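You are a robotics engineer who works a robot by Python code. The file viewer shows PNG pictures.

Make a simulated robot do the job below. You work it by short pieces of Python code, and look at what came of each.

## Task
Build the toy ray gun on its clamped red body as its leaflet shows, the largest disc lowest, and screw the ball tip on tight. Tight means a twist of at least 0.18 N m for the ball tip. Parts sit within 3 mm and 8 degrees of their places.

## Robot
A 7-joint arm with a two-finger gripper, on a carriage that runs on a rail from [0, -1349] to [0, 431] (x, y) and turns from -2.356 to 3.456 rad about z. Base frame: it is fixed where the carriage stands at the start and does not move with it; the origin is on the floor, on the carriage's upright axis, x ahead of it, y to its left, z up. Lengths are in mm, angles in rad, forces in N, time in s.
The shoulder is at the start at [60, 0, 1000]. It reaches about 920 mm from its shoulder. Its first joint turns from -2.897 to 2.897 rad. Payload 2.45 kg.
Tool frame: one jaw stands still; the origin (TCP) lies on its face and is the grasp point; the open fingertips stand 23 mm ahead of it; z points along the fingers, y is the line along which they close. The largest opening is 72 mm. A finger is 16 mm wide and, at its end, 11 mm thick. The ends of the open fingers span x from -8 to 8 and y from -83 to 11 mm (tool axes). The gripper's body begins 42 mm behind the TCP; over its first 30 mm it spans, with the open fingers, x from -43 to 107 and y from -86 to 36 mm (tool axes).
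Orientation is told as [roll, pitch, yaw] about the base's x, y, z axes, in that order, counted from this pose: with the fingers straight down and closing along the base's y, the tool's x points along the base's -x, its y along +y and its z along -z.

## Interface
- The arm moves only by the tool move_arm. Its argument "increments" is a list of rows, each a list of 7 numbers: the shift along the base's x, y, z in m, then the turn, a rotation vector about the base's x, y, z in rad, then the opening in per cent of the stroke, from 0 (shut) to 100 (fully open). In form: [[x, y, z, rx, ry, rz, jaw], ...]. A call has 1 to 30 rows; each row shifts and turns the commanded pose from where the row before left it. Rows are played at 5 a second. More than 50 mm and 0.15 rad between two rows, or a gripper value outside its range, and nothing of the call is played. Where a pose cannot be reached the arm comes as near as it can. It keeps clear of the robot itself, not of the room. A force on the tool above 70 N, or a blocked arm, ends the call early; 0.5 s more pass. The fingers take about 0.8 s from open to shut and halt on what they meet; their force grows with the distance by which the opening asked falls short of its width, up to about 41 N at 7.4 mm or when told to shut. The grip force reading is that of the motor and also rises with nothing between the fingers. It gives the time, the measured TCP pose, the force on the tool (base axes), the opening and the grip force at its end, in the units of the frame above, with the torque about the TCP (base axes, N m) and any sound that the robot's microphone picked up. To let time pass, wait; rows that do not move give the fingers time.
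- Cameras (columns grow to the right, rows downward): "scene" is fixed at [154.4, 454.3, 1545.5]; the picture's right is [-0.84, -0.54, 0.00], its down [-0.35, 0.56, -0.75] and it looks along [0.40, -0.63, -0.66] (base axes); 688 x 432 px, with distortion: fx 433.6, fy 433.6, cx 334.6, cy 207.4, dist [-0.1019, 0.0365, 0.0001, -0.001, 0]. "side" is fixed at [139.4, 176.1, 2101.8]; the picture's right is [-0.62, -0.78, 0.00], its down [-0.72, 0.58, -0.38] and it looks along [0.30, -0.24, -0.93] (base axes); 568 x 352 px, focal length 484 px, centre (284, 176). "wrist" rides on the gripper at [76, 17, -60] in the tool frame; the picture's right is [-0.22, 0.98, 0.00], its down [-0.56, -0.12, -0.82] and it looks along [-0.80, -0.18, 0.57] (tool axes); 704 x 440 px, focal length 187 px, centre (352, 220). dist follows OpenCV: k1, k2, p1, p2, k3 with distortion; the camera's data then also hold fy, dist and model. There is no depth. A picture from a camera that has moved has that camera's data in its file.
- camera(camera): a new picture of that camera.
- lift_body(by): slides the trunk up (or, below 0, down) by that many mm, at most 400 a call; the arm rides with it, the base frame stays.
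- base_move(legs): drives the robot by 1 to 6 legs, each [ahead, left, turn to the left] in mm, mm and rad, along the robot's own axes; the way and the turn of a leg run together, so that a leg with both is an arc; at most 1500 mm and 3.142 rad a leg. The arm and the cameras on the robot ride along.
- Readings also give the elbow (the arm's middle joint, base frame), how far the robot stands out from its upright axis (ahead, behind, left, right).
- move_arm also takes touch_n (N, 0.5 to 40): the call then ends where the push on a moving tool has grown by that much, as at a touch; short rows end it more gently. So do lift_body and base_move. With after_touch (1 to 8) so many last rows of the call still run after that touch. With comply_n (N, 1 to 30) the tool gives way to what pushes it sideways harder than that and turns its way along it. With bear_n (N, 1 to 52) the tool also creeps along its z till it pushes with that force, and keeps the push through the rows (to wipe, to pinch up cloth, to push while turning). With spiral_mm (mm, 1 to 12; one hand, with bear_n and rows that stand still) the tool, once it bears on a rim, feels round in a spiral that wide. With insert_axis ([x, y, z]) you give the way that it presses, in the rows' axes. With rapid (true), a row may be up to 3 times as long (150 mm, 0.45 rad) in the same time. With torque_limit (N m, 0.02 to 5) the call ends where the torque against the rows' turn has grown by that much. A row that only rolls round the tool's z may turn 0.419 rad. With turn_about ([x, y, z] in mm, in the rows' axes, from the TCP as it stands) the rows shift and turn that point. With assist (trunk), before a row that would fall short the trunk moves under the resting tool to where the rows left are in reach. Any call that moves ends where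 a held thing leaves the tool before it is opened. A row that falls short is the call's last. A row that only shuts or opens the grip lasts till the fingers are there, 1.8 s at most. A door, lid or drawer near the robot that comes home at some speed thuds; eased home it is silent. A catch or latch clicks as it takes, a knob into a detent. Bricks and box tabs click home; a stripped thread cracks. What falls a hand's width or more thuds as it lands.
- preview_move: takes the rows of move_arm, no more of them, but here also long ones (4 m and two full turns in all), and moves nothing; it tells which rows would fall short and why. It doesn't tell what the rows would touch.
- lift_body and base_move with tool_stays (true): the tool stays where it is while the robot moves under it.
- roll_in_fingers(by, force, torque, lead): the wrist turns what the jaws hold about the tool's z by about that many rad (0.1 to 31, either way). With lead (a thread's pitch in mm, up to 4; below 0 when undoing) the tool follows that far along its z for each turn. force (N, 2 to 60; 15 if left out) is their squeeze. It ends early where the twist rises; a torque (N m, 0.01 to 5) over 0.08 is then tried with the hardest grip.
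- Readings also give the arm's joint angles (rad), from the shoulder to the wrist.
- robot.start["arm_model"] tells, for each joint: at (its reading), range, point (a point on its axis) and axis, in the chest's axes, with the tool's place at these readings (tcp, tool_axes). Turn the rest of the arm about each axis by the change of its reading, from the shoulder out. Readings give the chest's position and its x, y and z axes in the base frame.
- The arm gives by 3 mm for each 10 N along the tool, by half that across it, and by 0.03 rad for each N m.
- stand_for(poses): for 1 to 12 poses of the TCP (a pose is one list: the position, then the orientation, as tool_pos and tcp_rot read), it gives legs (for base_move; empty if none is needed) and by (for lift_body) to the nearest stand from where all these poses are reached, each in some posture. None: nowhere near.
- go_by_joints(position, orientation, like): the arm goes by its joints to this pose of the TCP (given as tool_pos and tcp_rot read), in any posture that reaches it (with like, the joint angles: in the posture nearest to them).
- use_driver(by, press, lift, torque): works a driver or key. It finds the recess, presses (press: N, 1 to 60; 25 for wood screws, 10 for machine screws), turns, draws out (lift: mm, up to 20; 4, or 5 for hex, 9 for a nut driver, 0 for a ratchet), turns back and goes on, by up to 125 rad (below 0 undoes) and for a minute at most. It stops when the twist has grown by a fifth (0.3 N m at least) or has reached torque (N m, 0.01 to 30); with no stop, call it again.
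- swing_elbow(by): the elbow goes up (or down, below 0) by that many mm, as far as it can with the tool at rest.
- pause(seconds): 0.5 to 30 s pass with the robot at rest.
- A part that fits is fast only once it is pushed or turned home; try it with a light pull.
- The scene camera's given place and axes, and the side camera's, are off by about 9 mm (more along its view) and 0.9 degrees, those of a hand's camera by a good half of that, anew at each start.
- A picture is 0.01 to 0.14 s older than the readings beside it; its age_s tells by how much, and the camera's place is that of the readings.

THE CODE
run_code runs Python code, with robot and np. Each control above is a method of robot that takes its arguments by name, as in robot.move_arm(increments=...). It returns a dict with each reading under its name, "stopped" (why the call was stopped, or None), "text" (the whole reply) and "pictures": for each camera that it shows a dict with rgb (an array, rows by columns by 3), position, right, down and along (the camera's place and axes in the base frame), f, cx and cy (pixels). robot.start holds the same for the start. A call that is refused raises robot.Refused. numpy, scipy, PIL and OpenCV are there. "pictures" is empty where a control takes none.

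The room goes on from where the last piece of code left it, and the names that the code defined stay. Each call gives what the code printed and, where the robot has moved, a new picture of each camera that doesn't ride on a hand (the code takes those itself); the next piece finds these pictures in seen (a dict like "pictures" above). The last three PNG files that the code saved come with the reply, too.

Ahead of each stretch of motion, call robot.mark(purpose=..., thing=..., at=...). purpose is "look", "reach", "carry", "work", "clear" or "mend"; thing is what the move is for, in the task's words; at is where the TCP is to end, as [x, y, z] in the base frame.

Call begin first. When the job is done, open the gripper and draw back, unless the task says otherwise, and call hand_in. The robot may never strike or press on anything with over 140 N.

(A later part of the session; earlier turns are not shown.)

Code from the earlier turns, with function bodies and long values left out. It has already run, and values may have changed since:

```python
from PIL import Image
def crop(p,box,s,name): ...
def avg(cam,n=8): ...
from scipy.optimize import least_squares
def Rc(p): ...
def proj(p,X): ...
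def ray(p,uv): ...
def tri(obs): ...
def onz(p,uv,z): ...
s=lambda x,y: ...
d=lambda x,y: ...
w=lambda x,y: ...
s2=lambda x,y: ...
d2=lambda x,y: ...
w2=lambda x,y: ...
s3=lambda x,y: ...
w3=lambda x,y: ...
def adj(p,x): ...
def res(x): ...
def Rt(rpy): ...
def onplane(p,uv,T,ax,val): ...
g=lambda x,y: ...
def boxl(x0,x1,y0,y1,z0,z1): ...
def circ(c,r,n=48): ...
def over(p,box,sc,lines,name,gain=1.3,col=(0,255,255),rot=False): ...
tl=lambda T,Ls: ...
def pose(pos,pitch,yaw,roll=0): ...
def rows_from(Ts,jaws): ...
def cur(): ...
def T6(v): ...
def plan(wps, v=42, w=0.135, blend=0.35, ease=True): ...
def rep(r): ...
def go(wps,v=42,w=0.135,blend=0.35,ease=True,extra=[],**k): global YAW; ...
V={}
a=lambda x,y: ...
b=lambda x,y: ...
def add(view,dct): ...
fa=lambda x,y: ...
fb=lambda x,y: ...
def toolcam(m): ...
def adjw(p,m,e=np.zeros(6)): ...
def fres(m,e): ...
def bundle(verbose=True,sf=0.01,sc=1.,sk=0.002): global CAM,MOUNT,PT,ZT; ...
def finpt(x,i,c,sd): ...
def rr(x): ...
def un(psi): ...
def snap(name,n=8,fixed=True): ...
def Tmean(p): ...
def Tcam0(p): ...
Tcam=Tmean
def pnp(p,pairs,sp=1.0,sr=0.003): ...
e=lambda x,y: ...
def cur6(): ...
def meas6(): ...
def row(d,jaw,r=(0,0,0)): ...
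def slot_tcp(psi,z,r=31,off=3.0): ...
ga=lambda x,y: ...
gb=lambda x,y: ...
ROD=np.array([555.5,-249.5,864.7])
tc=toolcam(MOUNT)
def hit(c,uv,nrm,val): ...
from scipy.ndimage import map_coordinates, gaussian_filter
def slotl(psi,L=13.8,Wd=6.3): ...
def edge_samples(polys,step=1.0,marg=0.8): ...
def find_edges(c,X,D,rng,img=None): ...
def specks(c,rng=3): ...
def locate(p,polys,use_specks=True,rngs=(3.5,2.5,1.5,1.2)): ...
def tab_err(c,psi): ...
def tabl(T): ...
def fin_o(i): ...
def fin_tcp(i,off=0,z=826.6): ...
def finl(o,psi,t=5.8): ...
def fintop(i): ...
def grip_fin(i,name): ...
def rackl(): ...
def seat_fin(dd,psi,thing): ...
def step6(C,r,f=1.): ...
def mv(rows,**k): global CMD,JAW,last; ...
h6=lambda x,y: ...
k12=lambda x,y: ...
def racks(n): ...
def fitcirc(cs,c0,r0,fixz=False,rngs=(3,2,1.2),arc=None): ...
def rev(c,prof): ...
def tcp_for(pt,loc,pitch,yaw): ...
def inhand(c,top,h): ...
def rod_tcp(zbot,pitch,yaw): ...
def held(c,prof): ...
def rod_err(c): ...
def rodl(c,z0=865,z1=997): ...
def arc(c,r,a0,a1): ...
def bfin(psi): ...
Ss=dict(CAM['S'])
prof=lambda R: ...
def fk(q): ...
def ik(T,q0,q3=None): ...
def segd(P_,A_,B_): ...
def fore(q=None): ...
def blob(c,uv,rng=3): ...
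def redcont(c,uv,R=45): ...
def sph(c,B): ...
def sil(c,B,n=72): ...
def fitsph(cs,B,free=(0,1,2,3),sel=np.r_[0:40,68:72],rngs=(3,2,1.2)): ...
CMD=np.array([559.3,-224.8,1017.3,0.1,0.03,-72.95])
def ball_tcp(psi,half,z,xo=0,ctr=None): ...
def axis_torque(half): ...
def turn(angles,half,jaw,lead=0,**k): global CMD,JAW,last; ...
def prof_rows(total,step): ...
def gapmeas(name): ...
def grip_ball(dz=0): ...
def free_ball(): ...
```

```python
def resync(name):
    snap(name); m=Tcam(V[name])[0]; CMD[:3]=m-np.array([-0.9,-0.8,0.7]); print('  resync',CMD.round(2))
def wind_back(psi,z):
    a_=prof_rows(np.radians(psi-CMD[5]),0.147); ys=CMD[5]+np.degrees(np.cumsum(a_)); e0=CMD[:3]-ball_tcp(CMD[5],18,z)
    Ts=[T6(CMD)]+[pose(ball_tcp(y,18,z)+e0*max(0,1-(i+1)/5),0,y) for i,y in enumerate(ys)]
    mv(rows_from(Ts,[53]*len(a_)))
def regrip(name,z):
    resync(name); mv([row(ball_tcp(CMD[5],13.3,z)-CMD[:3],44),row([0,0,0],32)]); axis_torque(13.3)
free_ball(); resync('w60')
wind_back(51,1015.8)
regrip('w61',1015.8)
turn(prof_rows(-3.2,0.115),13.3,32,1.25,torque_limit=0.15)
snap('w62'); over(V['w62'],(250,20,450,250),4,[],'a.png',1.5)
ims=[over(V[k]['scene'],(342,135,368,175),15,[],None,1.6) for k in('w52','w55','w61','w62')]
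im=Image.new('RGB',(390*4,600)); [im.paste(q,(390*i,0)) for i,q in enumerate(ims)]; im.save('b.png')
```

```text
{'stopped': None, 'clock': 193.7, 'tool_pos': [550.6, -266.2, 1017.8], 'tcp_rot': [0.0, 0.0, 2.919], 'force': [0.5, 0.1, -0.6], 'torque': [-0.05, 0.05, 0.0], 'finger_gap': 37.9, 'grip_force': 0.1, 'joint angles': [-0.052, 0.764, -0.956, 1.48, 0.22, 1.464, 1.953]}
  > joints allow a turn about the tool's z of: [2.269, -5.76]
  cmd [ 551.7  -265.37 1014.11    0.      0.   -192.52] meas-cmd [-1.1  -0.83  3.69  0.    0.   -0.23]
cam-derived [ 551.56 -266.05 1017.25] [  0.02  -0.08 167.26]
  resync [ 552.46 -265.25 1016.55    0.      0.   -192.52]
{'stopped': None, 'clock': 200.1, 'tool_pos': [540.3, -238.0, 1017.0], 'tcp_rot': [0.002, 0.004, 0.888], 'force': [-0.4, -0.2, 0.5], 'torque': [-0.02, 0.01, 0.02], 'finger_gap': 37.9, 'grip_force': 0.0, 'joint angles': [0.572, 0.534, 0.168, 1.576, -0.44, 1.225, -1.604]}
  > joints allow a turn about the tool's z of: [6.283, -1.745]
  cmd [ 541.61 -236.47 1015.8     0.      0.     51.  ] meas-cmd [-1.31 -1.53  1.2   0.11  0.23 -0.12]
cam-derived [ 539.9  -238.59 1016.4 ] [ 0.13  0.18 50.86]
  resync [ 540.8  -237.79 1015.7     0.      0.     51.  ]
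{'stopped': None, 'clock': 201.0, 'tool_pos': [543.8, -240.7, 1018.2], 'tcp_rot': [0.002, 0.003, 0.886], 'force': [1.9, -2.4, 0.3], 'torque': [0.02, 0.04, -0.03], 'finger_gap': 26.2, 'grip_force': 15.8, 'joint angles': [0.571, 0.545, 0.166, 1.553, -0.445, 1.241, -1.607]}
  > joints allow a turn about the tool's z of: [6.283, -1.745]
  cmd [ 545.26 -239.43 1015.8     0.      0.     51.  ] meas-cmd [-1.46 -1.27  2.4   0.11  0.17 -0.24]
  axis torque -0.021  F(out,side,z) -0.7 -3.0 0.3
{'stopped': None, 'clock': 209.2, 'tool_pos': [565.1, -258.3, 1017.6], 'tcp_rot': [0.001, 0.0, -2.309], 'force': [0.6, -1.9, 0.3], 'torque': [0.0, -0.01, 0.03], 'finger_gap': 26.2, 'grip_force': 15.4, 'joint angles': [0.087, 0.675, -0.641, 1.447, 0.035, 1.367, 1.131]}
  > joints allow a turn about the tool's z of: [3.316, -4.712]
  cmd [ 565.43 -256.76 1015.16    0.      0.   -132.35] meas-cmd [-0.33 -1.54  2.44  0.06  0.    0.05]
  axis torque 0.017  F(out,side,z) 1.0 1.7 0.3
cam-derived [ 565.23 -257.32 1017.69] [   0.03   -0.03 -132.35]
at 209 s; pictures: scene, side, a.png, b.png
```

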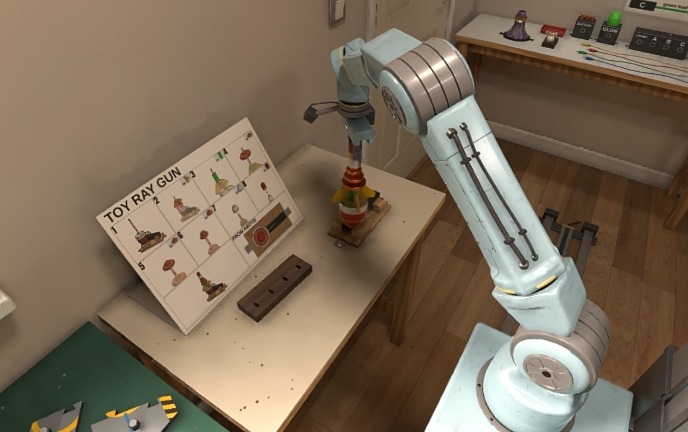

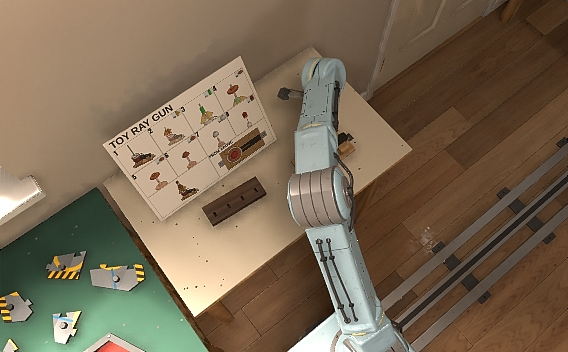

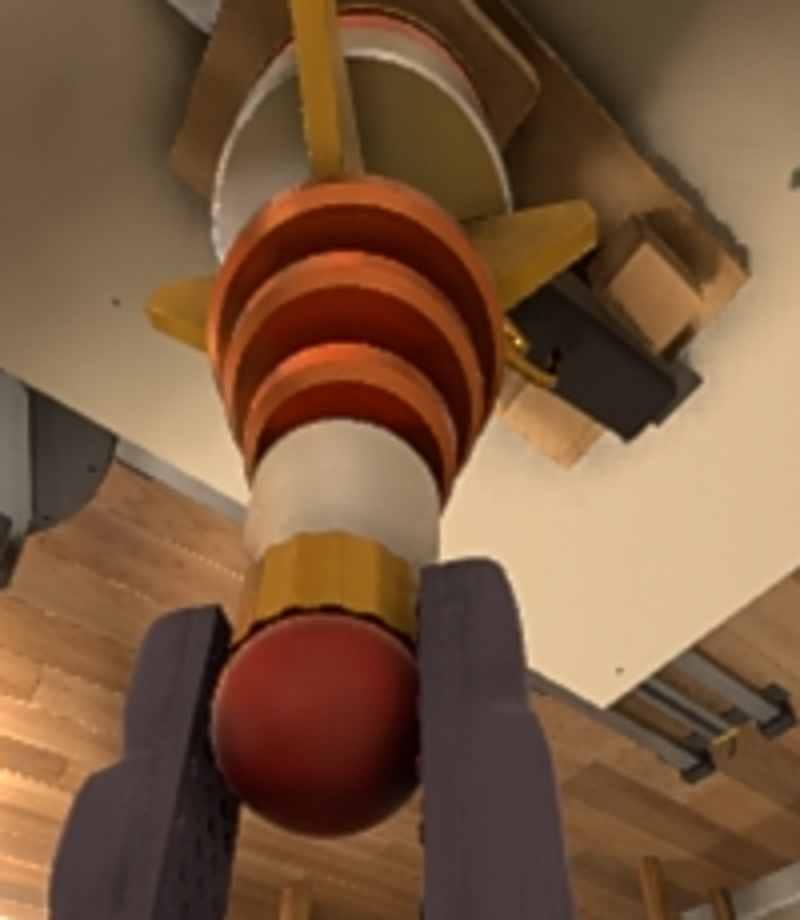

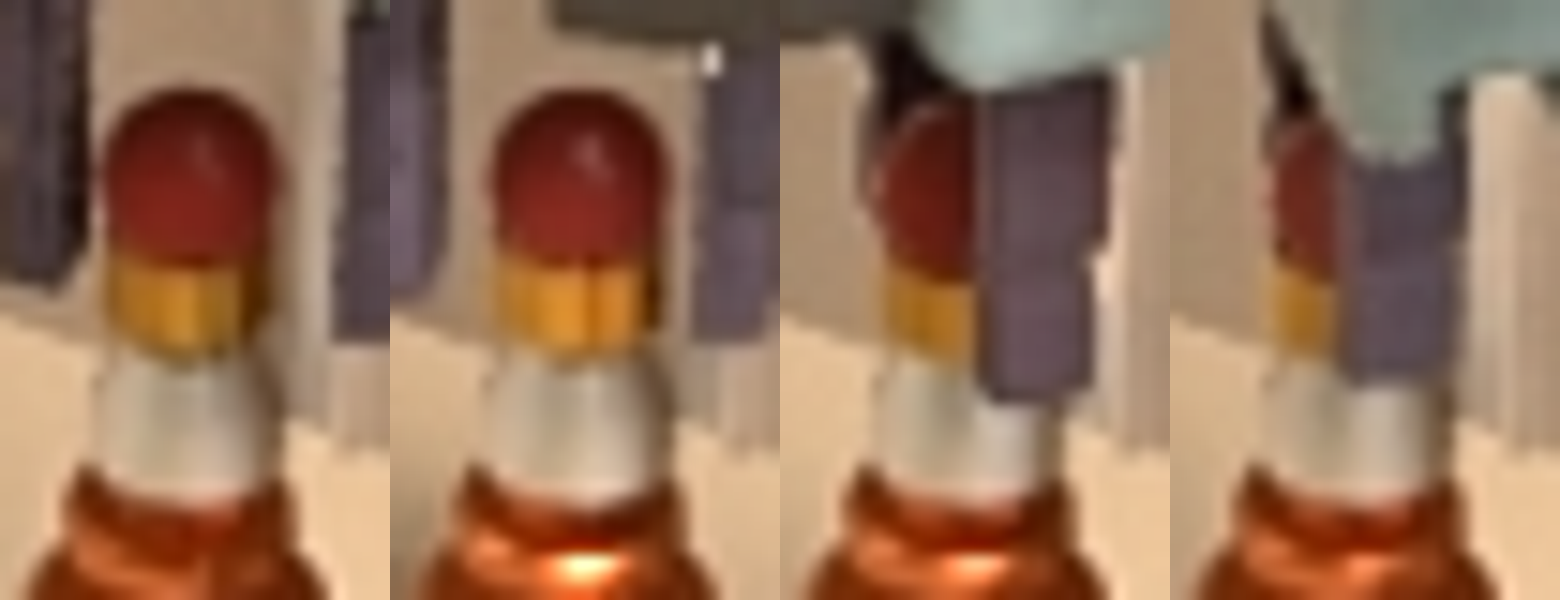

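```python
turn(prof_rows(-1.05,0.08),13.3,32,1.25,torque_limit=0.15)
snap('w63'); over(V['w63'],(250,20,450,250),4,[],'a.png',1.5)
```

```text
{'stopped': None, 'clock': 212.4, 'tool_pos': [552.7, -262.4, 1017.3], 'tcp_rot': [0.003, 0.003, 2.924], 'force': [2.7, -1.5, 1.0], 'torque': [-0.01, -0.05, 0.02], 'finger_gap': 26.2, 'grip_force': 15.9, 'joint angles': [-0.063, 0.756, -0.951, 1.489, 0.218, 1.452, 1.967]}
  > joints allow a turn about the tool's z of: [2.269, -5.76]
  cmd [ 552.72 -260.78 1014.95    0.      0.   -192.51] meas-cmd [-0.02 -1.62  2.35  0.17  0.17  0.04]
  axis torque 0.059  F(out,side,z) -3.0 0.9 1.0
cam-derived [ 552.83 -261.38 1017.02] [  0.11   0.11 167.45]
at 212 s; pictures: scene, side, a.png
```

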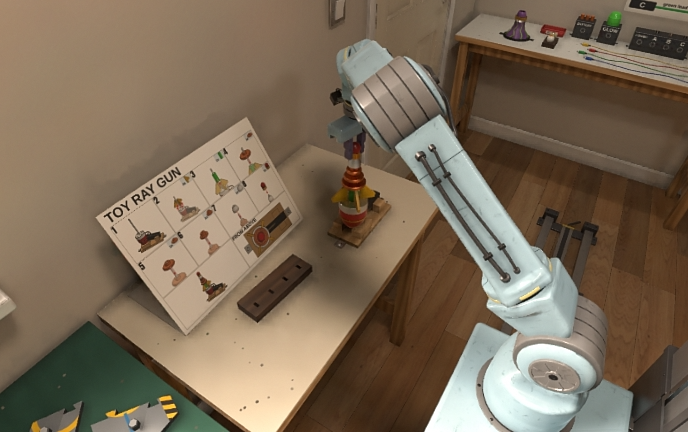

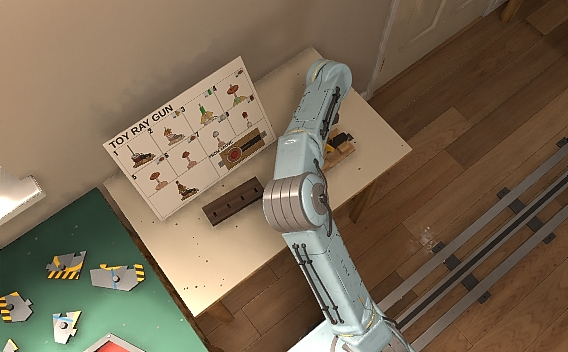

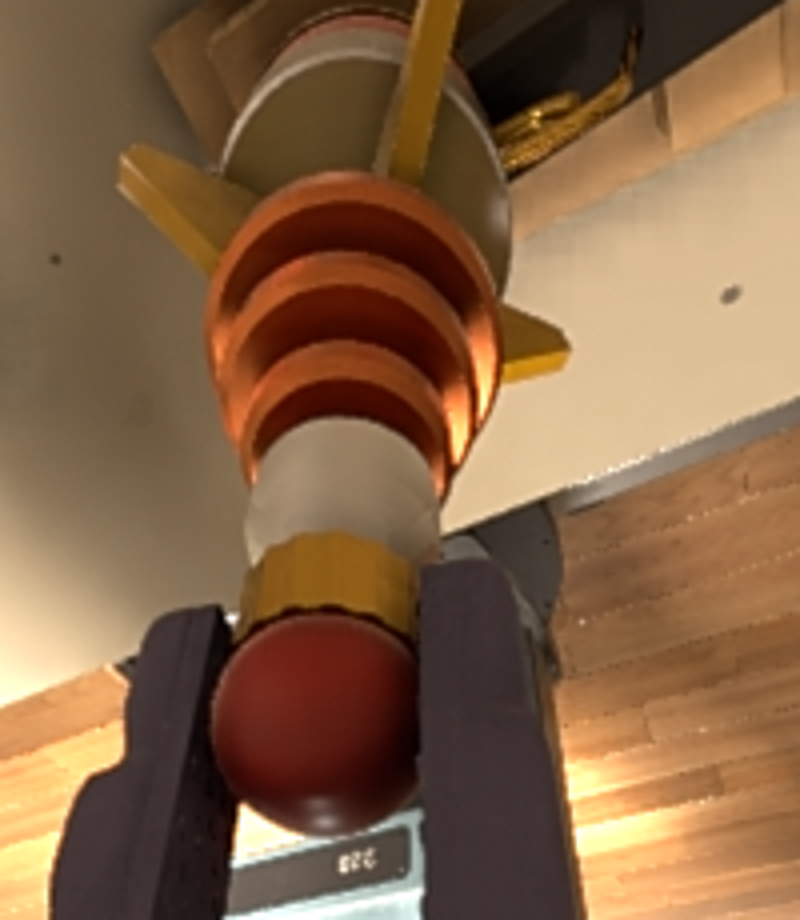

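```python
free_ball(); resync('w64')
wind_back(40,1013.0)
regrip('w65',1013.0)
turn(prof_rows(-2.3,0.08),13.3,32,1.25,torque_limit=0.15)
snap('w66'); over(V['w66'],(250,20,450,250),4,[],'a.png',1.5)
```

```text
{'stopped': None, 'clock': 213.6, 'tool_pos': [551.0, -264.2, 1017.6], 'tcp_rot': [-0.001, -0.001, 2.919], 'force': [0.9, 0.0, -0.8], 'torque': [-0.02, -0.02, 0.02], 'finger_gap': 38.3, 'grip_force': 0.1, 'joint angles': [-0.054, 0.757, -0.949, 1.484, 0.216, 1.456, 1.962]}
  > joints allow a turn about the tool's z of: [2.269, -5.76]
  cmd [ 551.72 -265.28 1014.95    0.      0.   -192.51] meas-cmd [-0.72  1.08  2.65 -0.06 -0.06 -0.25]
cam-derived [ 550.94 -264.12 1016.95] [ -0.01  -0.03 167.27]
  resync [ 551.84 -263.32 1016.25    0.      0.   -192.51]
{'stopped': None, 'clock': 219.9, 'tool_pos': [543.6, -234.6, 1013.7], 'tcp_rot': [0.0, 0.002, 0.692], 'force': [0.3, 0.2, 0.0], 'torque': [-0.01, 0.0, 0.01], 'finger_gap': 38.3, 'grip_force': 0.1, 'joint angles': [0.543, 0.539, 0.133, 1.574, -0.415, 1.215, -1.415]}
  > joints allow a turn about the tool's z of: [6.283, -1.92]
  cmd [ 544.03 -234.01 1013.      0.      0.     40.  ] meas-cmd [-0.43 -0.59  0.7   0.    0.11 -0.35]
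cam-derived [ 544.   -235.28 1013.32] [ 0.01  0.08 39.63]
  resync [ 544.9  -234.48 1012.62    0.      0.     40.  ]
{'stopped': None, 'clock': 220.8, 'tool_pos': [546.0, -239.2, 1014.5], 'tcp_rot': [0.001, 0.003, 0.696], 'force': [3.0, -2.2, -0.2], 'torque': [0.03, 0.05, -0.04], 'finger_gap': 26.4, 'grip_force': 16.0, 'joint angles': [0.545, 0.546, 0.133, 1.559, -0.419, 1.223, -1.424]}
  > joints allow a turn about the tool's z of: [6.283, -1.92]
  cmd [ 547.05 -237.61 1013.      0.      0.     40.  ] meas-cmd [-1.05 -1.59  1.5   0.06  0.17 -0.12]
  axis torque -0.052  F(out,side,z) 0.9 -3.6 -0.2
{'stopped': None, 'clock': 228.3, 'tool_pos': [568.0, -248.6, 1013.7], 'tcp_rot': [0.002, 0.002, -1.602], 'force': [2.4, 3.0, 0.7], 'torque': [0.02, -0.02, 0.01], 'finger_gap': 26.1, 'grip_force': 15.7, 'joint angles': [0.187, 0.635, -0.438, 1.456, -0.08, 1.312, 0.559]}
  > joints allow a turn about the tool's z of: [4.014, -4.189]
  cmd [ 568.89 -248.21 1012.54    0.      0.    -91.78] meas-cmd [-0.89 -0.39  1.16  0.11  0.11 -0.01]
  axis torque 0.051  F(out,side,z) -3.1 2.3 0.7
cam-derived [ 567.56 -248.12 1013.43] [  0.08   0.06 -91.89]
at 228 s; pictures: scene, side, a.png
```

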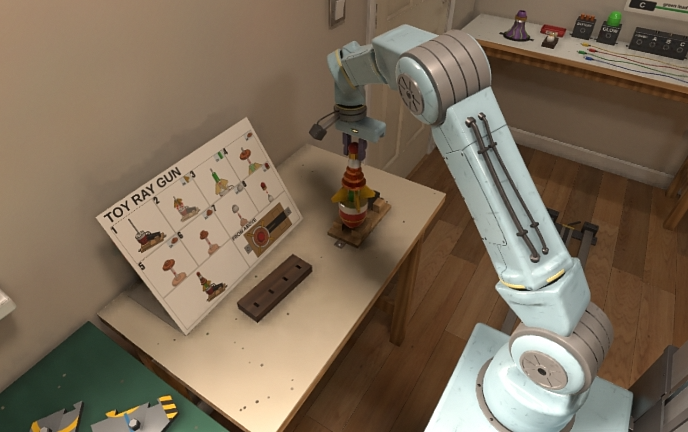

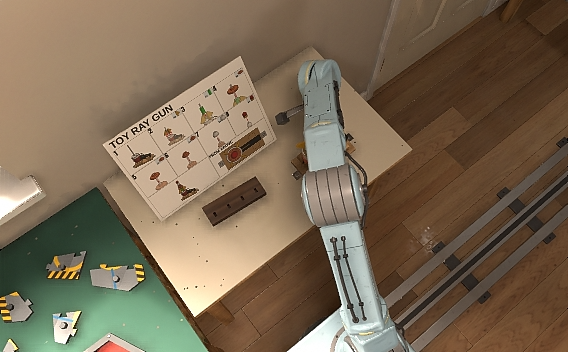

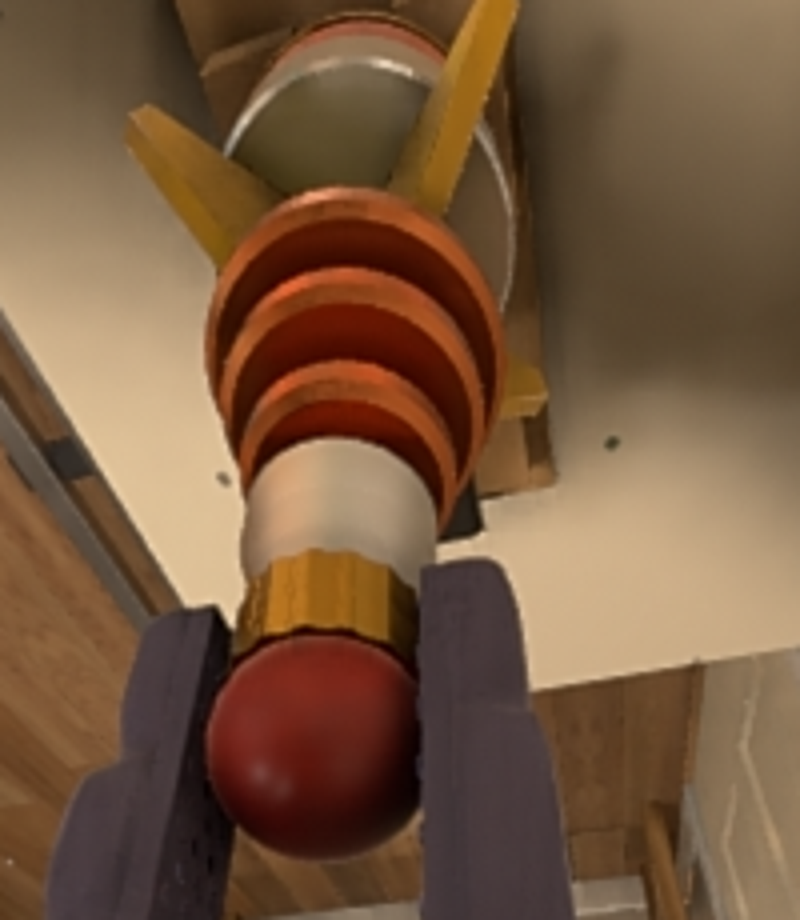

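```python
turn(prof_rows(-1.7,0.08),13.3,32,1.25,torque_limit=0.15)
snap('w67')
ims=[over(V[k],(295,115,365,245),6,[],None,1.6) for k in('w62','w63','w66','w67')]
im=Image.new('RGB',(420*4,780)); [im.paste(q,(420*i,0)) for i,q in enumerate(ims)]; im.save('b.png')
```

```text
{'stopped': None, 'clock': 233.1, 'tool_pos': [552.5, -260.6, 1014.1], 'tcp_rot': [0.001, 0.004, 2.978], 'force': [2.2, 2.8, 1.0], 'torque': [0.0, -0.03, 0.02], 'finger_gap': 26.3, 'grip_force': 16.2, 'joint angles': [-0.051, 0.752, -0.925, 1.492, 0.216, 1.429, 1.929]}
  > joints allow a turn about the tool's z of: [2.269, -5.76]
  cmd [ 553.48 -260.93 1012.2     0.      0.   -189.18] meas-cmd [-0.98  0.33  1.9   0.06  0.23 -0.19]
  axis torque 0.043  F(out,side,z) -1.7 -3.1 1.0
cam-derived [ 553.3  -260.71 1013.52] [  0.02   0.25 170.56]
at 233 s; pictures: scene, side, b.png
```

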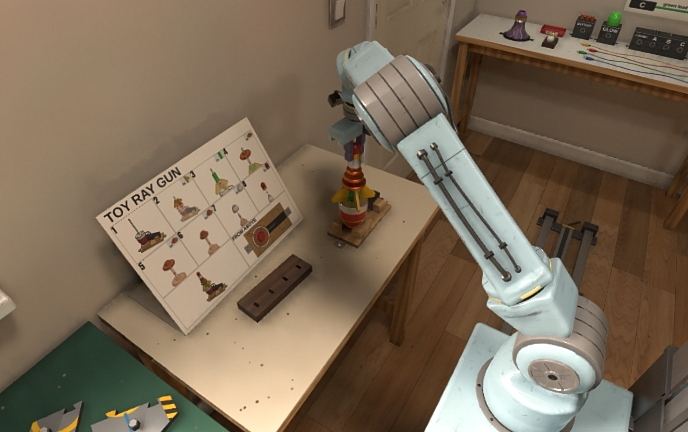

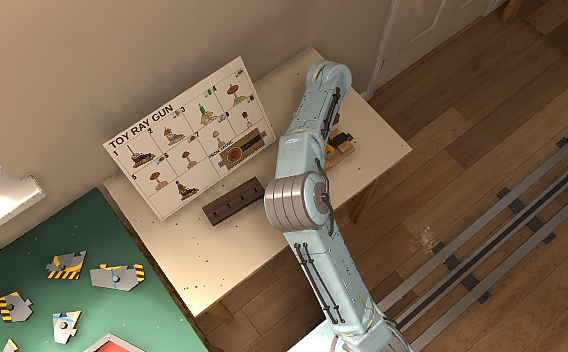

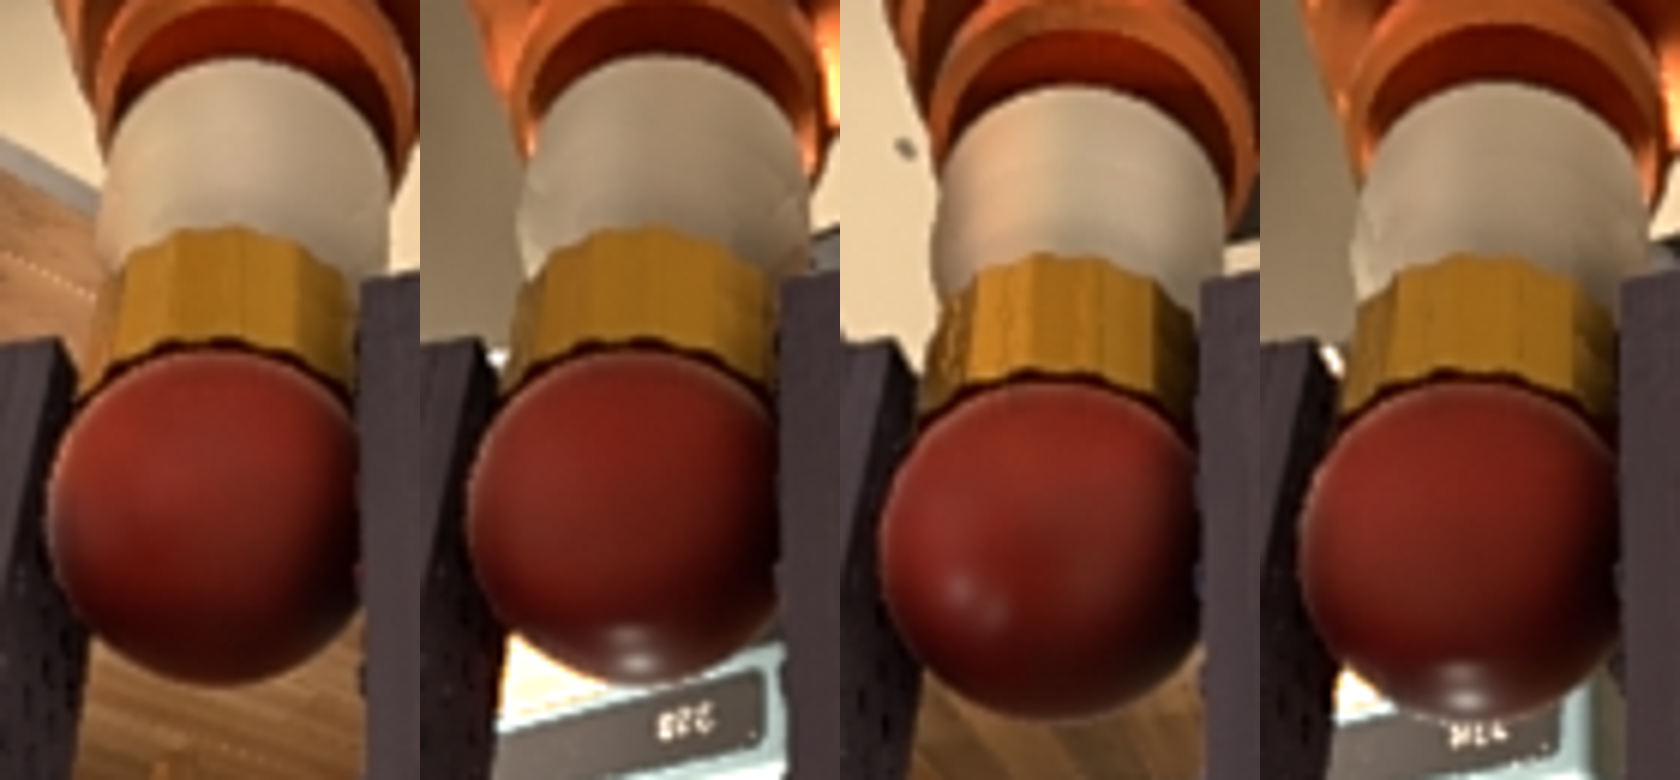

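```python
def edge_v(name,u_,v0,rng=5):
    im=gaussian_filter(V[name]['rgb'],(0.5,1.0,0)); ts=np.arange(v0-rng,v0+rng,0.05)
    f=lambda t:np.stack([map_coordinates(im[...,k],[t-0.5,0*t+u_-0.5],order=3) for k in range(3)],-1)
    return ts[np.linalg.norm(f(ts+0.6)-f(ts-0.6),axis=1).argmax()]
def ballh(name,half=13.3):
    v1=edge_v(name,335,126.5); v2=edge_v(name,330,232)
    # cone base near edge and ball far edge, both on the rod's axis at tool x=0
    c_=dict(tc); out=[]
    for x0 in(0,0.5):
        zc=least_squares(lambda z:proj(c_,circ((x0,-half,z[0]),15,360))[:,1].min()-v1,[50]).x[0]
        zb=least_squares(lambda z:proj(c_,sil(c_,np.array([x0,-half,z[0],13.8]),360)[0])[:,1].max()-v2,[5]).x[0]
        out.append((round(zc,2),round(zb,2),round(zc-zb,2)))
    zt=Tcam(V[name])[0][2]; print(name,round(v1,2),round(v2,2),np.array(out).tolist(),'tool z',zt.round(2),'ball z by reading',round(zt-out[0][1],2))
for k in('w50','w53','w54','w56','w57','w58','w59','w62','w63','w66','w67'): ballh(k)
Ss['rgb']=avg('scene',8)['rgb']
ims=[over(dict(Ss,rgb=V[k]['scene']['rgb']),(342,135,368,175),15,rev(ROD,[(13.2,988.8)]),None,1.6) for k in('w54','w59','w63','w67')]
im=Image.new('RGB',(390*4,600)); [im.paste(q,(390*i,0)) for i,q in enumerate(ims)]; im.save('b.png')
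```

```text
w50 121.5 229.0 [[53.16, 5.14, 48.02], [52.21, 4.84, 47.38]] tool z 1019.16 ball z by reading 1014.02
w53 124.85 233.1 [[49.47, 2.78, 46.69], [48.55, 2.49, 46.06]] tool z 1017.88 ball z by reading 1015.1
w54 124.6 234.2 [[49.74, 2.16, 47.58], [48.82, 1.88, 46.95]] tool z 1017.52 ball z by reading 1015.36
w56 123.8 233.75 [[50.61, 2.42, 48.19], [49.68, 2.13, 47.56]] tool z 1017.22 ball z by reading 1014.8
w57 126.15 233.4 [[48.08, 2.61, 45.46], [47.17, 2.32, 44.85]] tool z 1016.12 ball z by reading 1013.51
w58 125.25 230.8 [[49.04, 4.1, 44.94], [48.13, 3.8, 44.33]] tool z 1016.78 ball z by reading 1012.68
w59 124.1 228.4 [[50.28, 5.49, 44.79], [49.36, 5.19, 44.17]] tool z 1016.47 ball z by reading 1010.98
w62 124.9 229.65 [[49.42, 4.76, 44.65], [48.5, 4.46, 44.04]] tool z 1017.69 ball z by reading 1012.93
w63 124.3 231.55 [[50.07, 3.67, 46.4], [49.14, 3.37, 45.78]] tool z 1017.02 ball z by reading 1013.35
w66 129.6 234.8 [[44.48, 1.83, 42.65], [43.61, 1.54, 42.06]] tool z 1013.43 ball z by reading 1011.6
w67 128.9 235.65 [[45.2, 1.36, 43.84], [44.32, 1.07, 43.25]] tool z 1013.52 ball z by reading 1012.16
at 233 s; pictures: b.png
```

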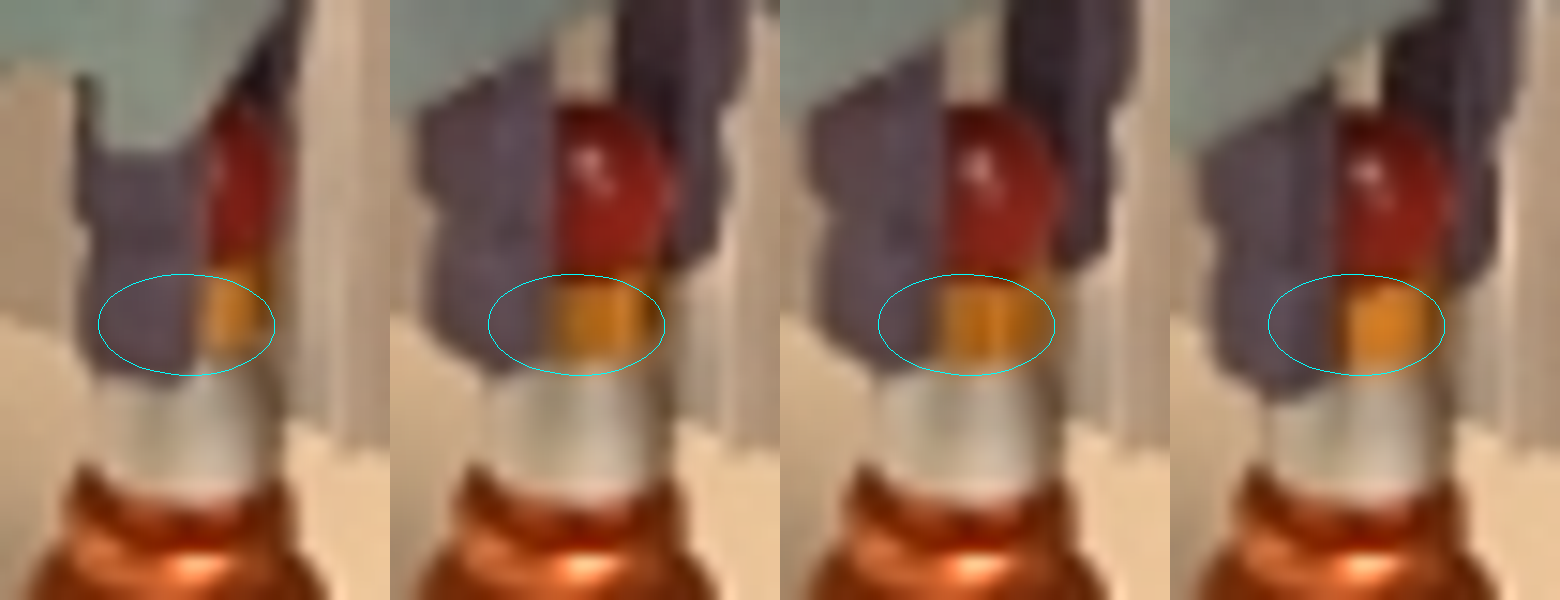

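```python
CTR=np.array([556.2,-247.9])
free_ball(); resync('w68')
wind_back(50,1012.8)
regrip('w69',1012.8)
turn(prof_rows(-2.6,0.09),13.3,32,1.25,torque_limit=0.15)
snap('w70'); over(V['w70'],(250,20,450,250),4,[],'a.png',1.5)
```

```text
{'stopped': None, 'clock': 234.1, 'tool_pos': [550.9, -267.8, 1013.5], 'tcp_rot': [0.002, 0.005, 2.984], 'force': [0.2, -0.7, -0.3], 'torque': [0.03, 0.02, -0.01], 'finger_gap': 38.2, 'grip_force': 0.0, 'joint angles': [-0.038, 0.752, -0.922, 1.487, 0.213, 1.431, 1.916]}
  > joints allow a turn about the tool's z of: [2.269, -5.76]
  cmd [ 552.74 -265.47 1012.2     0.      0.   -189.18] meas-cmd [-1.84 -2.33  1.3   0.11  0.29  0.15]
cam-derived [ 551.44 -266.97 1013.52] [  0.11   0.23 170.93]
  resync [ 552.34 -266.17 1012.82    0.      0.   -189.18]
{'stopped': None, 'clock': 240.3, 'tool_pos': [540.7, -237.1, 1013.6], 'tcp_rot': [-0.001, 0.005, 0.874], 'force': [-0.4, -0.2, -0.5], 'torque': [0.02, -0.01, 0.01], 'finger_gap': 38.2, 'grip_force': 0.1, 'joint angles': [0.576, 0.536, 0.176, 1.583, -0.442, 1.215, -1.574]}
  > joints allow a turn about the tool's z of: [6.283, -1.745]
  cmd [ 542.41 -236.33 1012.8     0.      0.     50.  ] meas-cmd [-1.71 -0.77  0.8  -0.06  0.29  0.08]
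cam-derived [ 541.27 -236.7  1013.54] [-0.05  0.23 50.  ]
  resync [ 542.17 -235.9  1012.84    0.      0.     50.  ]
{'stopped': None, 'clock': 241.2, 'tool_pos': [544.5, -239.9, 1015.1], 'tcp_rot': [0.001, 0.005, 0.874], 'force': [-1.0, -0.4, 0.4], 'torque': [0.0, 0.02, -0.02], 'finger_gap': 26.3, 'grip_force': 16.3, 'joint angles': [0.576, 0.548, 0.175, 1.559, -0.449, 1.23, -1.585]}
  > joints allow a turn about the tool's z of: [6.283, -1.745]
  cmd [ 546.01 -239.35 1012.8     0.      0.     50.  ] meas-cmd [-1.51 -0.55  2.3   0.06  0.29  0.08]
  axis torque -0.007  F(out,side,z) -0.9 0.5 0.4
{'stopped': None, 'clock': 247.6, 'tool_pos': [568.3, -250.6, 1014.5], 'tcp_rot': [0.002, 0.005, -1.737], 'force': [-0.2, 2.6, -0.7], 'torque': [-0.02, 0.01, 0.01], 'finger_gap': 26.3, 'grip_force': 15.7, 'joint angles': [0.173, 0.644, -0.471, 1.45, -0.059, 1.325, 0.667]}
  > joints allow a turn about the tool's z of: [3.84, -4.189]
  cmd [ 569.34 -249.97 1012.28    0.      0.    -98.97] meas-cmd [-1.04 -0.63  2.22  0.11  0.29 -0.55]
  axis torque 0.044  F(out,side,z) -2.5 -0.6 -0.7
cam-derived [ 568.32 -250.27 1014.19] [  0.09   0.26 -99.53]
at 248 s; pictures: scene, side, a.png
```

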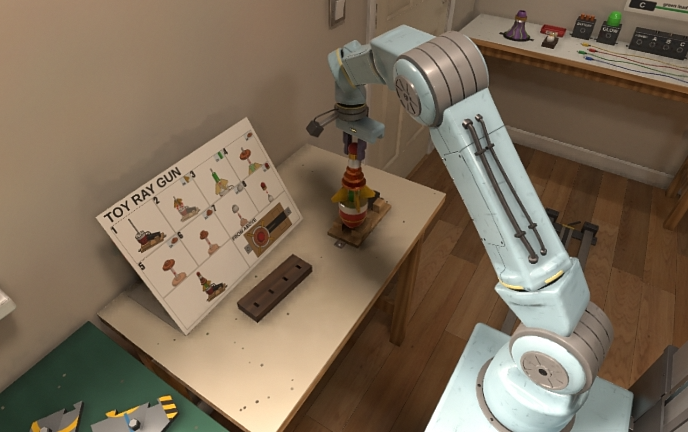

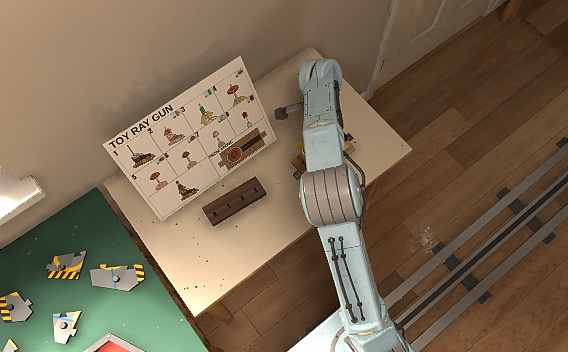

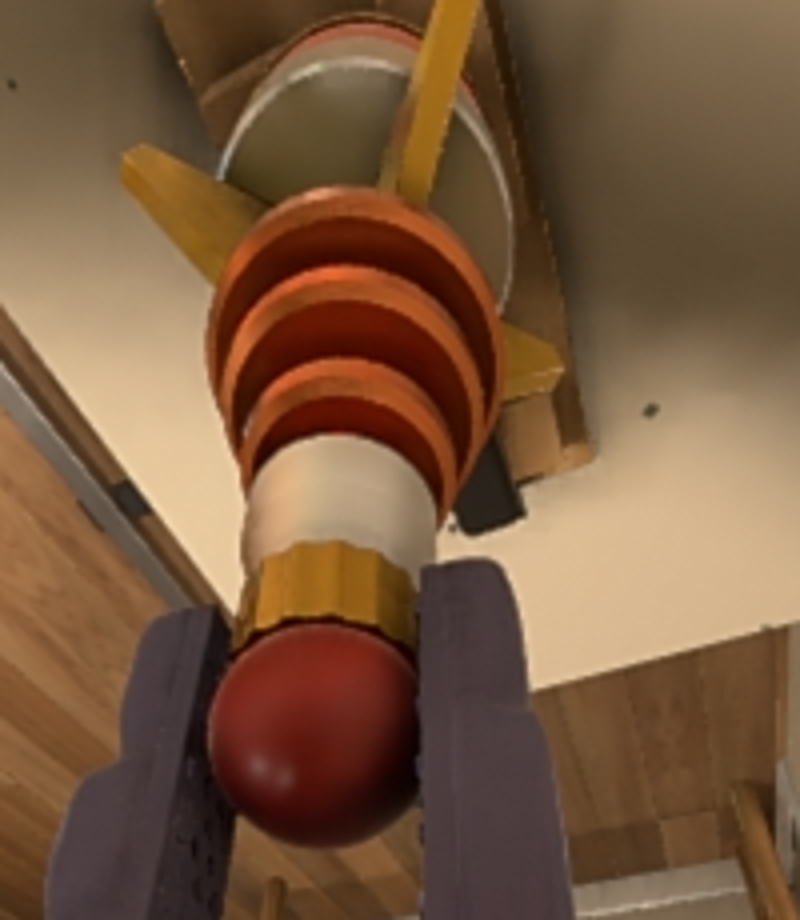

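```python
turn(prof_rows(-1.62,0.08),13.3,32,1.25,torque_limit=0.15)
snap('w71')
ims=[over(V[k],(295,115,365,245),6,[],None,1.6) for k in('w66','w70','w67','w71')]
im=Image.new('RGB',(420*4,780)); [im.paste(q,(420*i,0)) for i,q in enumerate(ims)]; im.save('a.png')
ims=[over(dict(Ss,rgb=V[k]['scene']['rgb']),(342,135,368,175),15,rev(ROD,[(13.2,988.8)]),None,1.6) for k in('w59','w63','w67','w71')]
im=Image.new('RGB',(390*4,600)); [im.paste(q,(390*i,0)) for i,q in enumerate(ims)]; im.save('b.png')
```

```text
{'stopped': None, 'clock': 252.2, 'tool_pos': [552.6, -262.6, 1012.9], 'tcp_rot': [0.0, 0.003, 2.935], 'force': [0.7, 2.1, 0.3], 'torque': [0.01, -0.04, 0.01], 'finger_gap': 26.3, 'grip_force': 16.2, 'joint angles': [-0.054, 0.756, -0.937, 1.491, 0.218, 1.44, 1.962]}
  > joints allow a turn about the tool's z of: [2.269, -5.76]
  cmd [ 553.48 -260.92 1011.96    0.      0.   -191.79] meas-cmd [-0.88 -1.68  0.94  0.    0.17 -0.05]
  axis torque 0.013  F(out,side,z) -0.3 -2.2 0.3
cam-derived [ 553.22 -261.25 1013.44] [ -0.01   0.13 168.13]
at 252 s; pictures: scene, side, a.png, b.png
```

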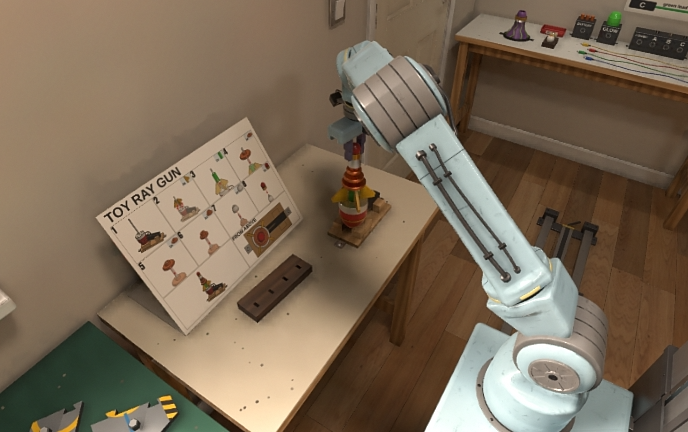

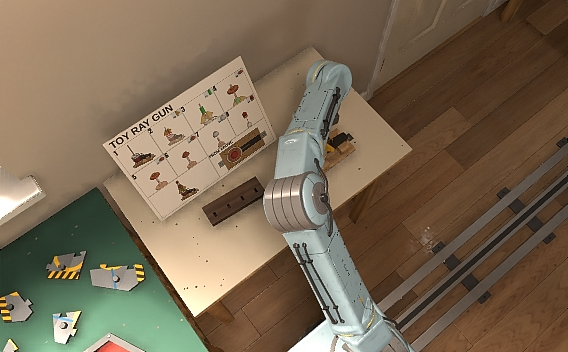

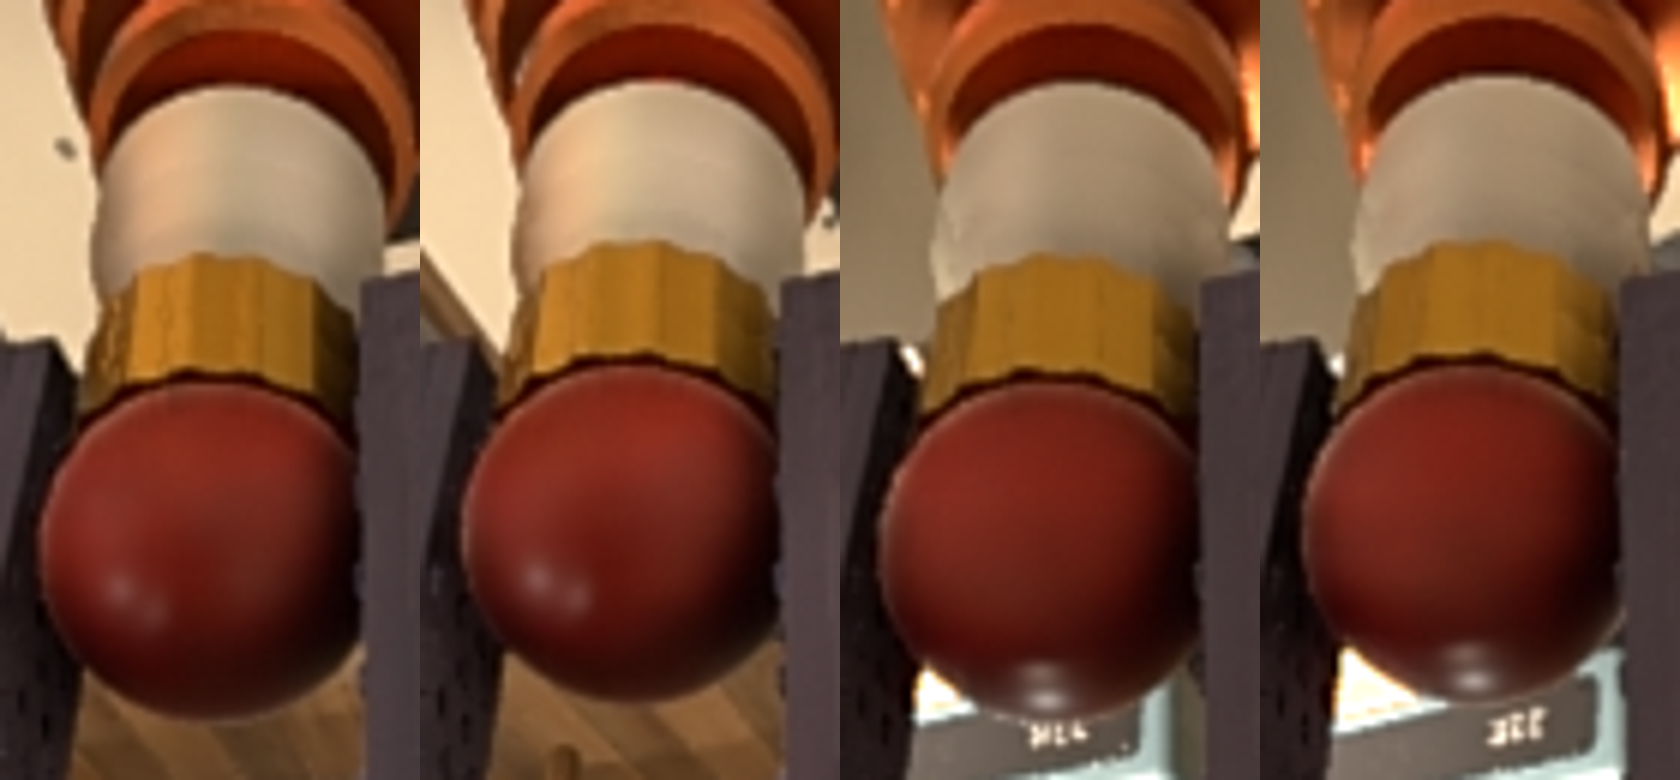

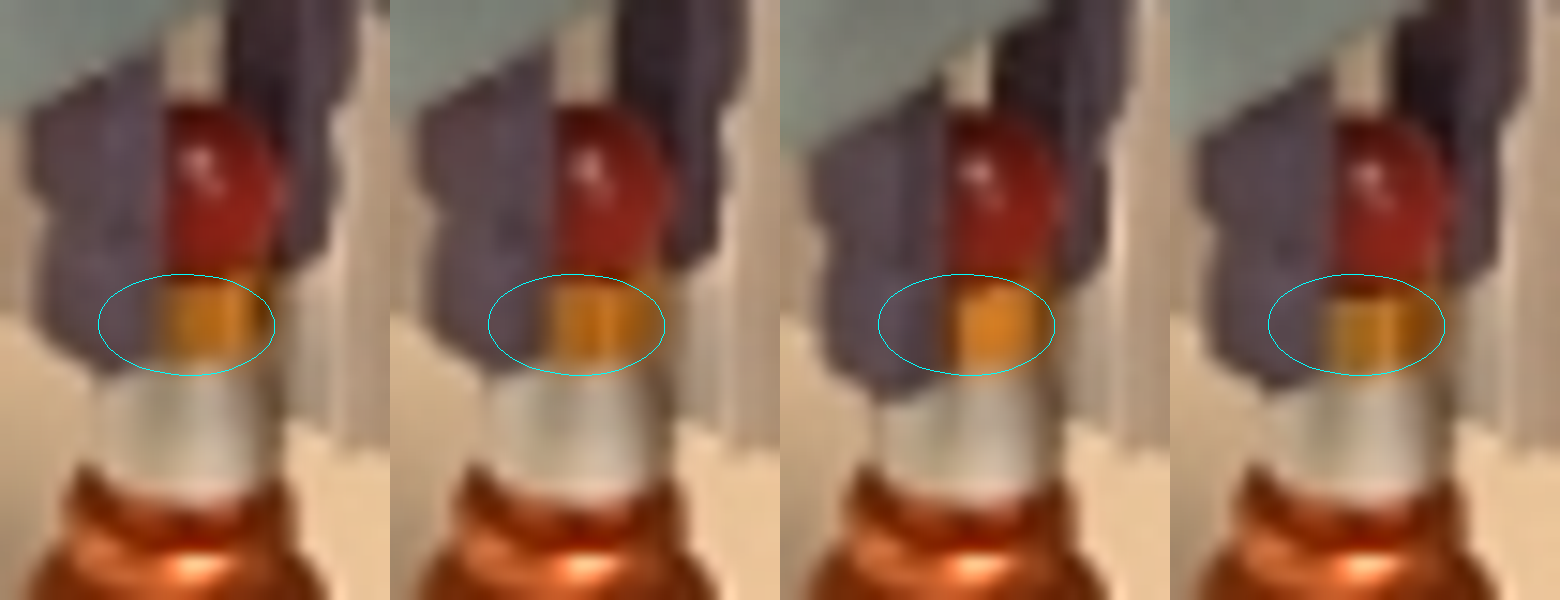

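```python
CTR=np.array([556.2,-247.6])
free_ball(); resync('w72')
wind_back(50,1012.0)
regrip('w73',1012.0)
turn(prof_rows(-2.6,0.09),13.3,32,1.25,torque_limit=0.15)
snap('w74'); over(V['w74'],(250,20,450,250),4,[],'a.png',1.5)
```

```text
{'stopped': None, 'clock': 253.3, 'tool_pos': [551.2, -267.0, 1015.0], 'tcp_rot': [0.0, 0.003, 2.933], 'force': [0.8, 1.0, 0.7], 'torque': [0.01, 0.02, -0.02], 'finger_gap': 38.6, 'grip_force': 0.1, 'joint angles': [-0.044, 0.759, -0.935, 1.484, 0.216, 1.443, 1.955]}
  > joints allow a turn about the tool's z of: [2.269, -5.76]
  cmd [ 552.54 -265.42 1011.96    0.      0.   -191.79] meas-cmd [-1.34 -1.58  3.04  0.    0.17 -0.16]
cam-derived [ 551.97 -266.43 1014.79] [ -0.02   0.1  168.  ]
  resync [ 552.87 -265.63 1014.09    0.      0.   -191.79]
{'stopped': None, 'clock': 259.8, 'tool_pos': [539.9, -237.1, 1012.4], 'tcp_rot': [0.001, 0.001, 0.868], 'force': [0.5, 0.6, -0.1], 'torque': [-0.01, -0.03, 0.0], 'finger_gap': 38.6, 'grip_force': 0.0, 'joint angles': [0.579, 0.536, 0.18, 1.587, -0.442, 1.211, -1.573]}
  > joints allow a turn about the tool's z of: [6.283, -1.745]
  cmd [ 542.41 -236.03 1012.      0.      0.     50.  ] meas-cmd [-2.51 -1.07  0.4   0.06  0.06 -0.27]
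cam-derived [ 540.6  -237.25 1012.23] [ 0.07  0.07 49.72]
  resync [ 541.5  -236.45 1011.53    0.      0.     50.  ]
{'stopped': None, 'clock': 260.6, 'tool_pos': [545.5, -239.4, 1012.4], 'tcp_rot': [0.002, 0.002, 0.871], 'force': [5.3, -1.1, 0.5], 'torque': [-0.01, 0.01, 0.01], 'finger_gap': 26.2, 'grip_force': 16.4, 'joint angles': [0.578, 0.55, 0.178, 1.562, -0.445, 1.223, -1.578]}
  > joints allow a turn about the tool's z of: [6.283, -1.745]
  cmd [ 546.01 -239.05 1012.      0.      0.     50.  ] meas-cmd [-0.51 -0.35  0.4   0.11  0.11 -0.1 ]
  axis torque -0.024  F(out,side,z) 2.6 -4.8 0.5
{'stopped': 'stopped in row 4: the torque grew by the amount asked; the commanded pose is now the measured one', 'clock': 261.7, 'tool_pos': [546.9, -239.3, 1013.1], 'tcp_rot': [0.001, 0.0, 0.749], 'force': [0.2, -1.6, -0.8], 'torque': [0.03, 0.04, -0.15], 'finger_gap': 25.9, 'grip_force': 15.2, 'joint angles': [0.557, 0.55, 0.15, 1.559, -0.428, 1.223, -1.47]}
  > joints allow a turn about the tool's z of: [6.283, -1.745]
  > stopped in row 4: the torque grew by the amount asked; the commanded pose is now the measured one
  cmd [ 547.14 -237.86 1011.98    0.      0.     42.91] meas-cmd [-0.24 -1.44  1.12  0.06  0.    0.  ]
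  axis torque -0.137  F(out,side,z) -0.9 -1.3 -0.8
cam-derived [ 547.06 -239.01 1012.73] [ 0.04 -0.03 42.92]
at 262 s; pictures: scene, side, a.png
```

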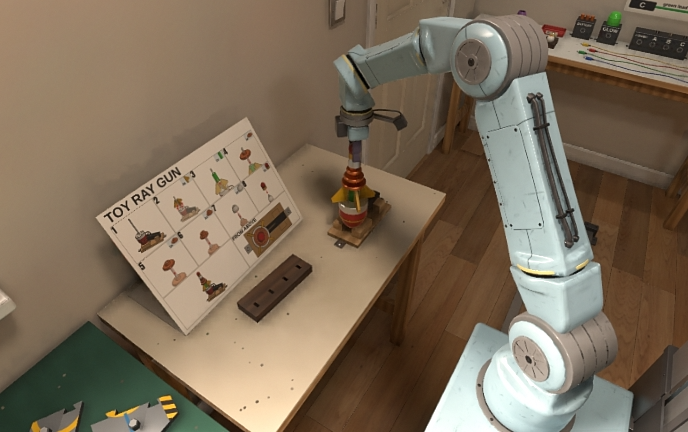

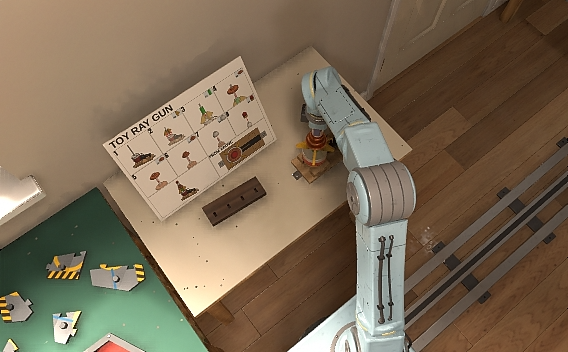

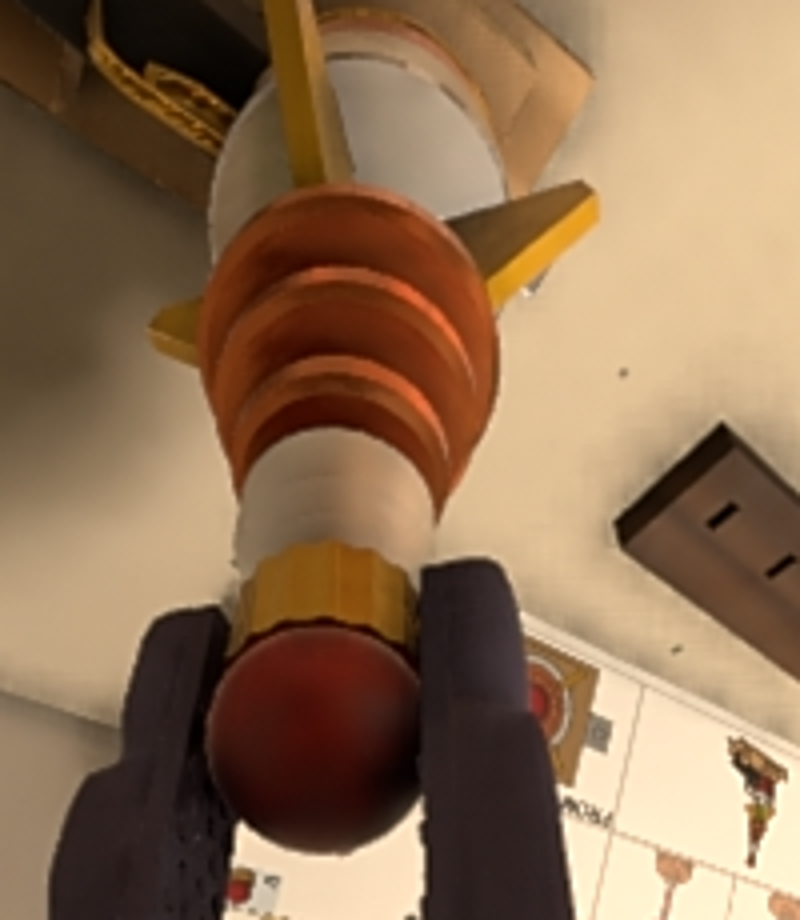

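```python
def read_t(n=8,half=13.3):
    T=[];F=[]
    for i in range(n):
        r=robot.camera(camera='wrist')
        if 'torque' in r:
            T.append(r['torque']);F.append(r['force'])
    return np.array(T),np.array(F),r
T,F,r=read_t()
print(T,F); print(r['text'])
```

```text
[] []
taken
at 262 s; pictures: none, as the robot has not moved
```

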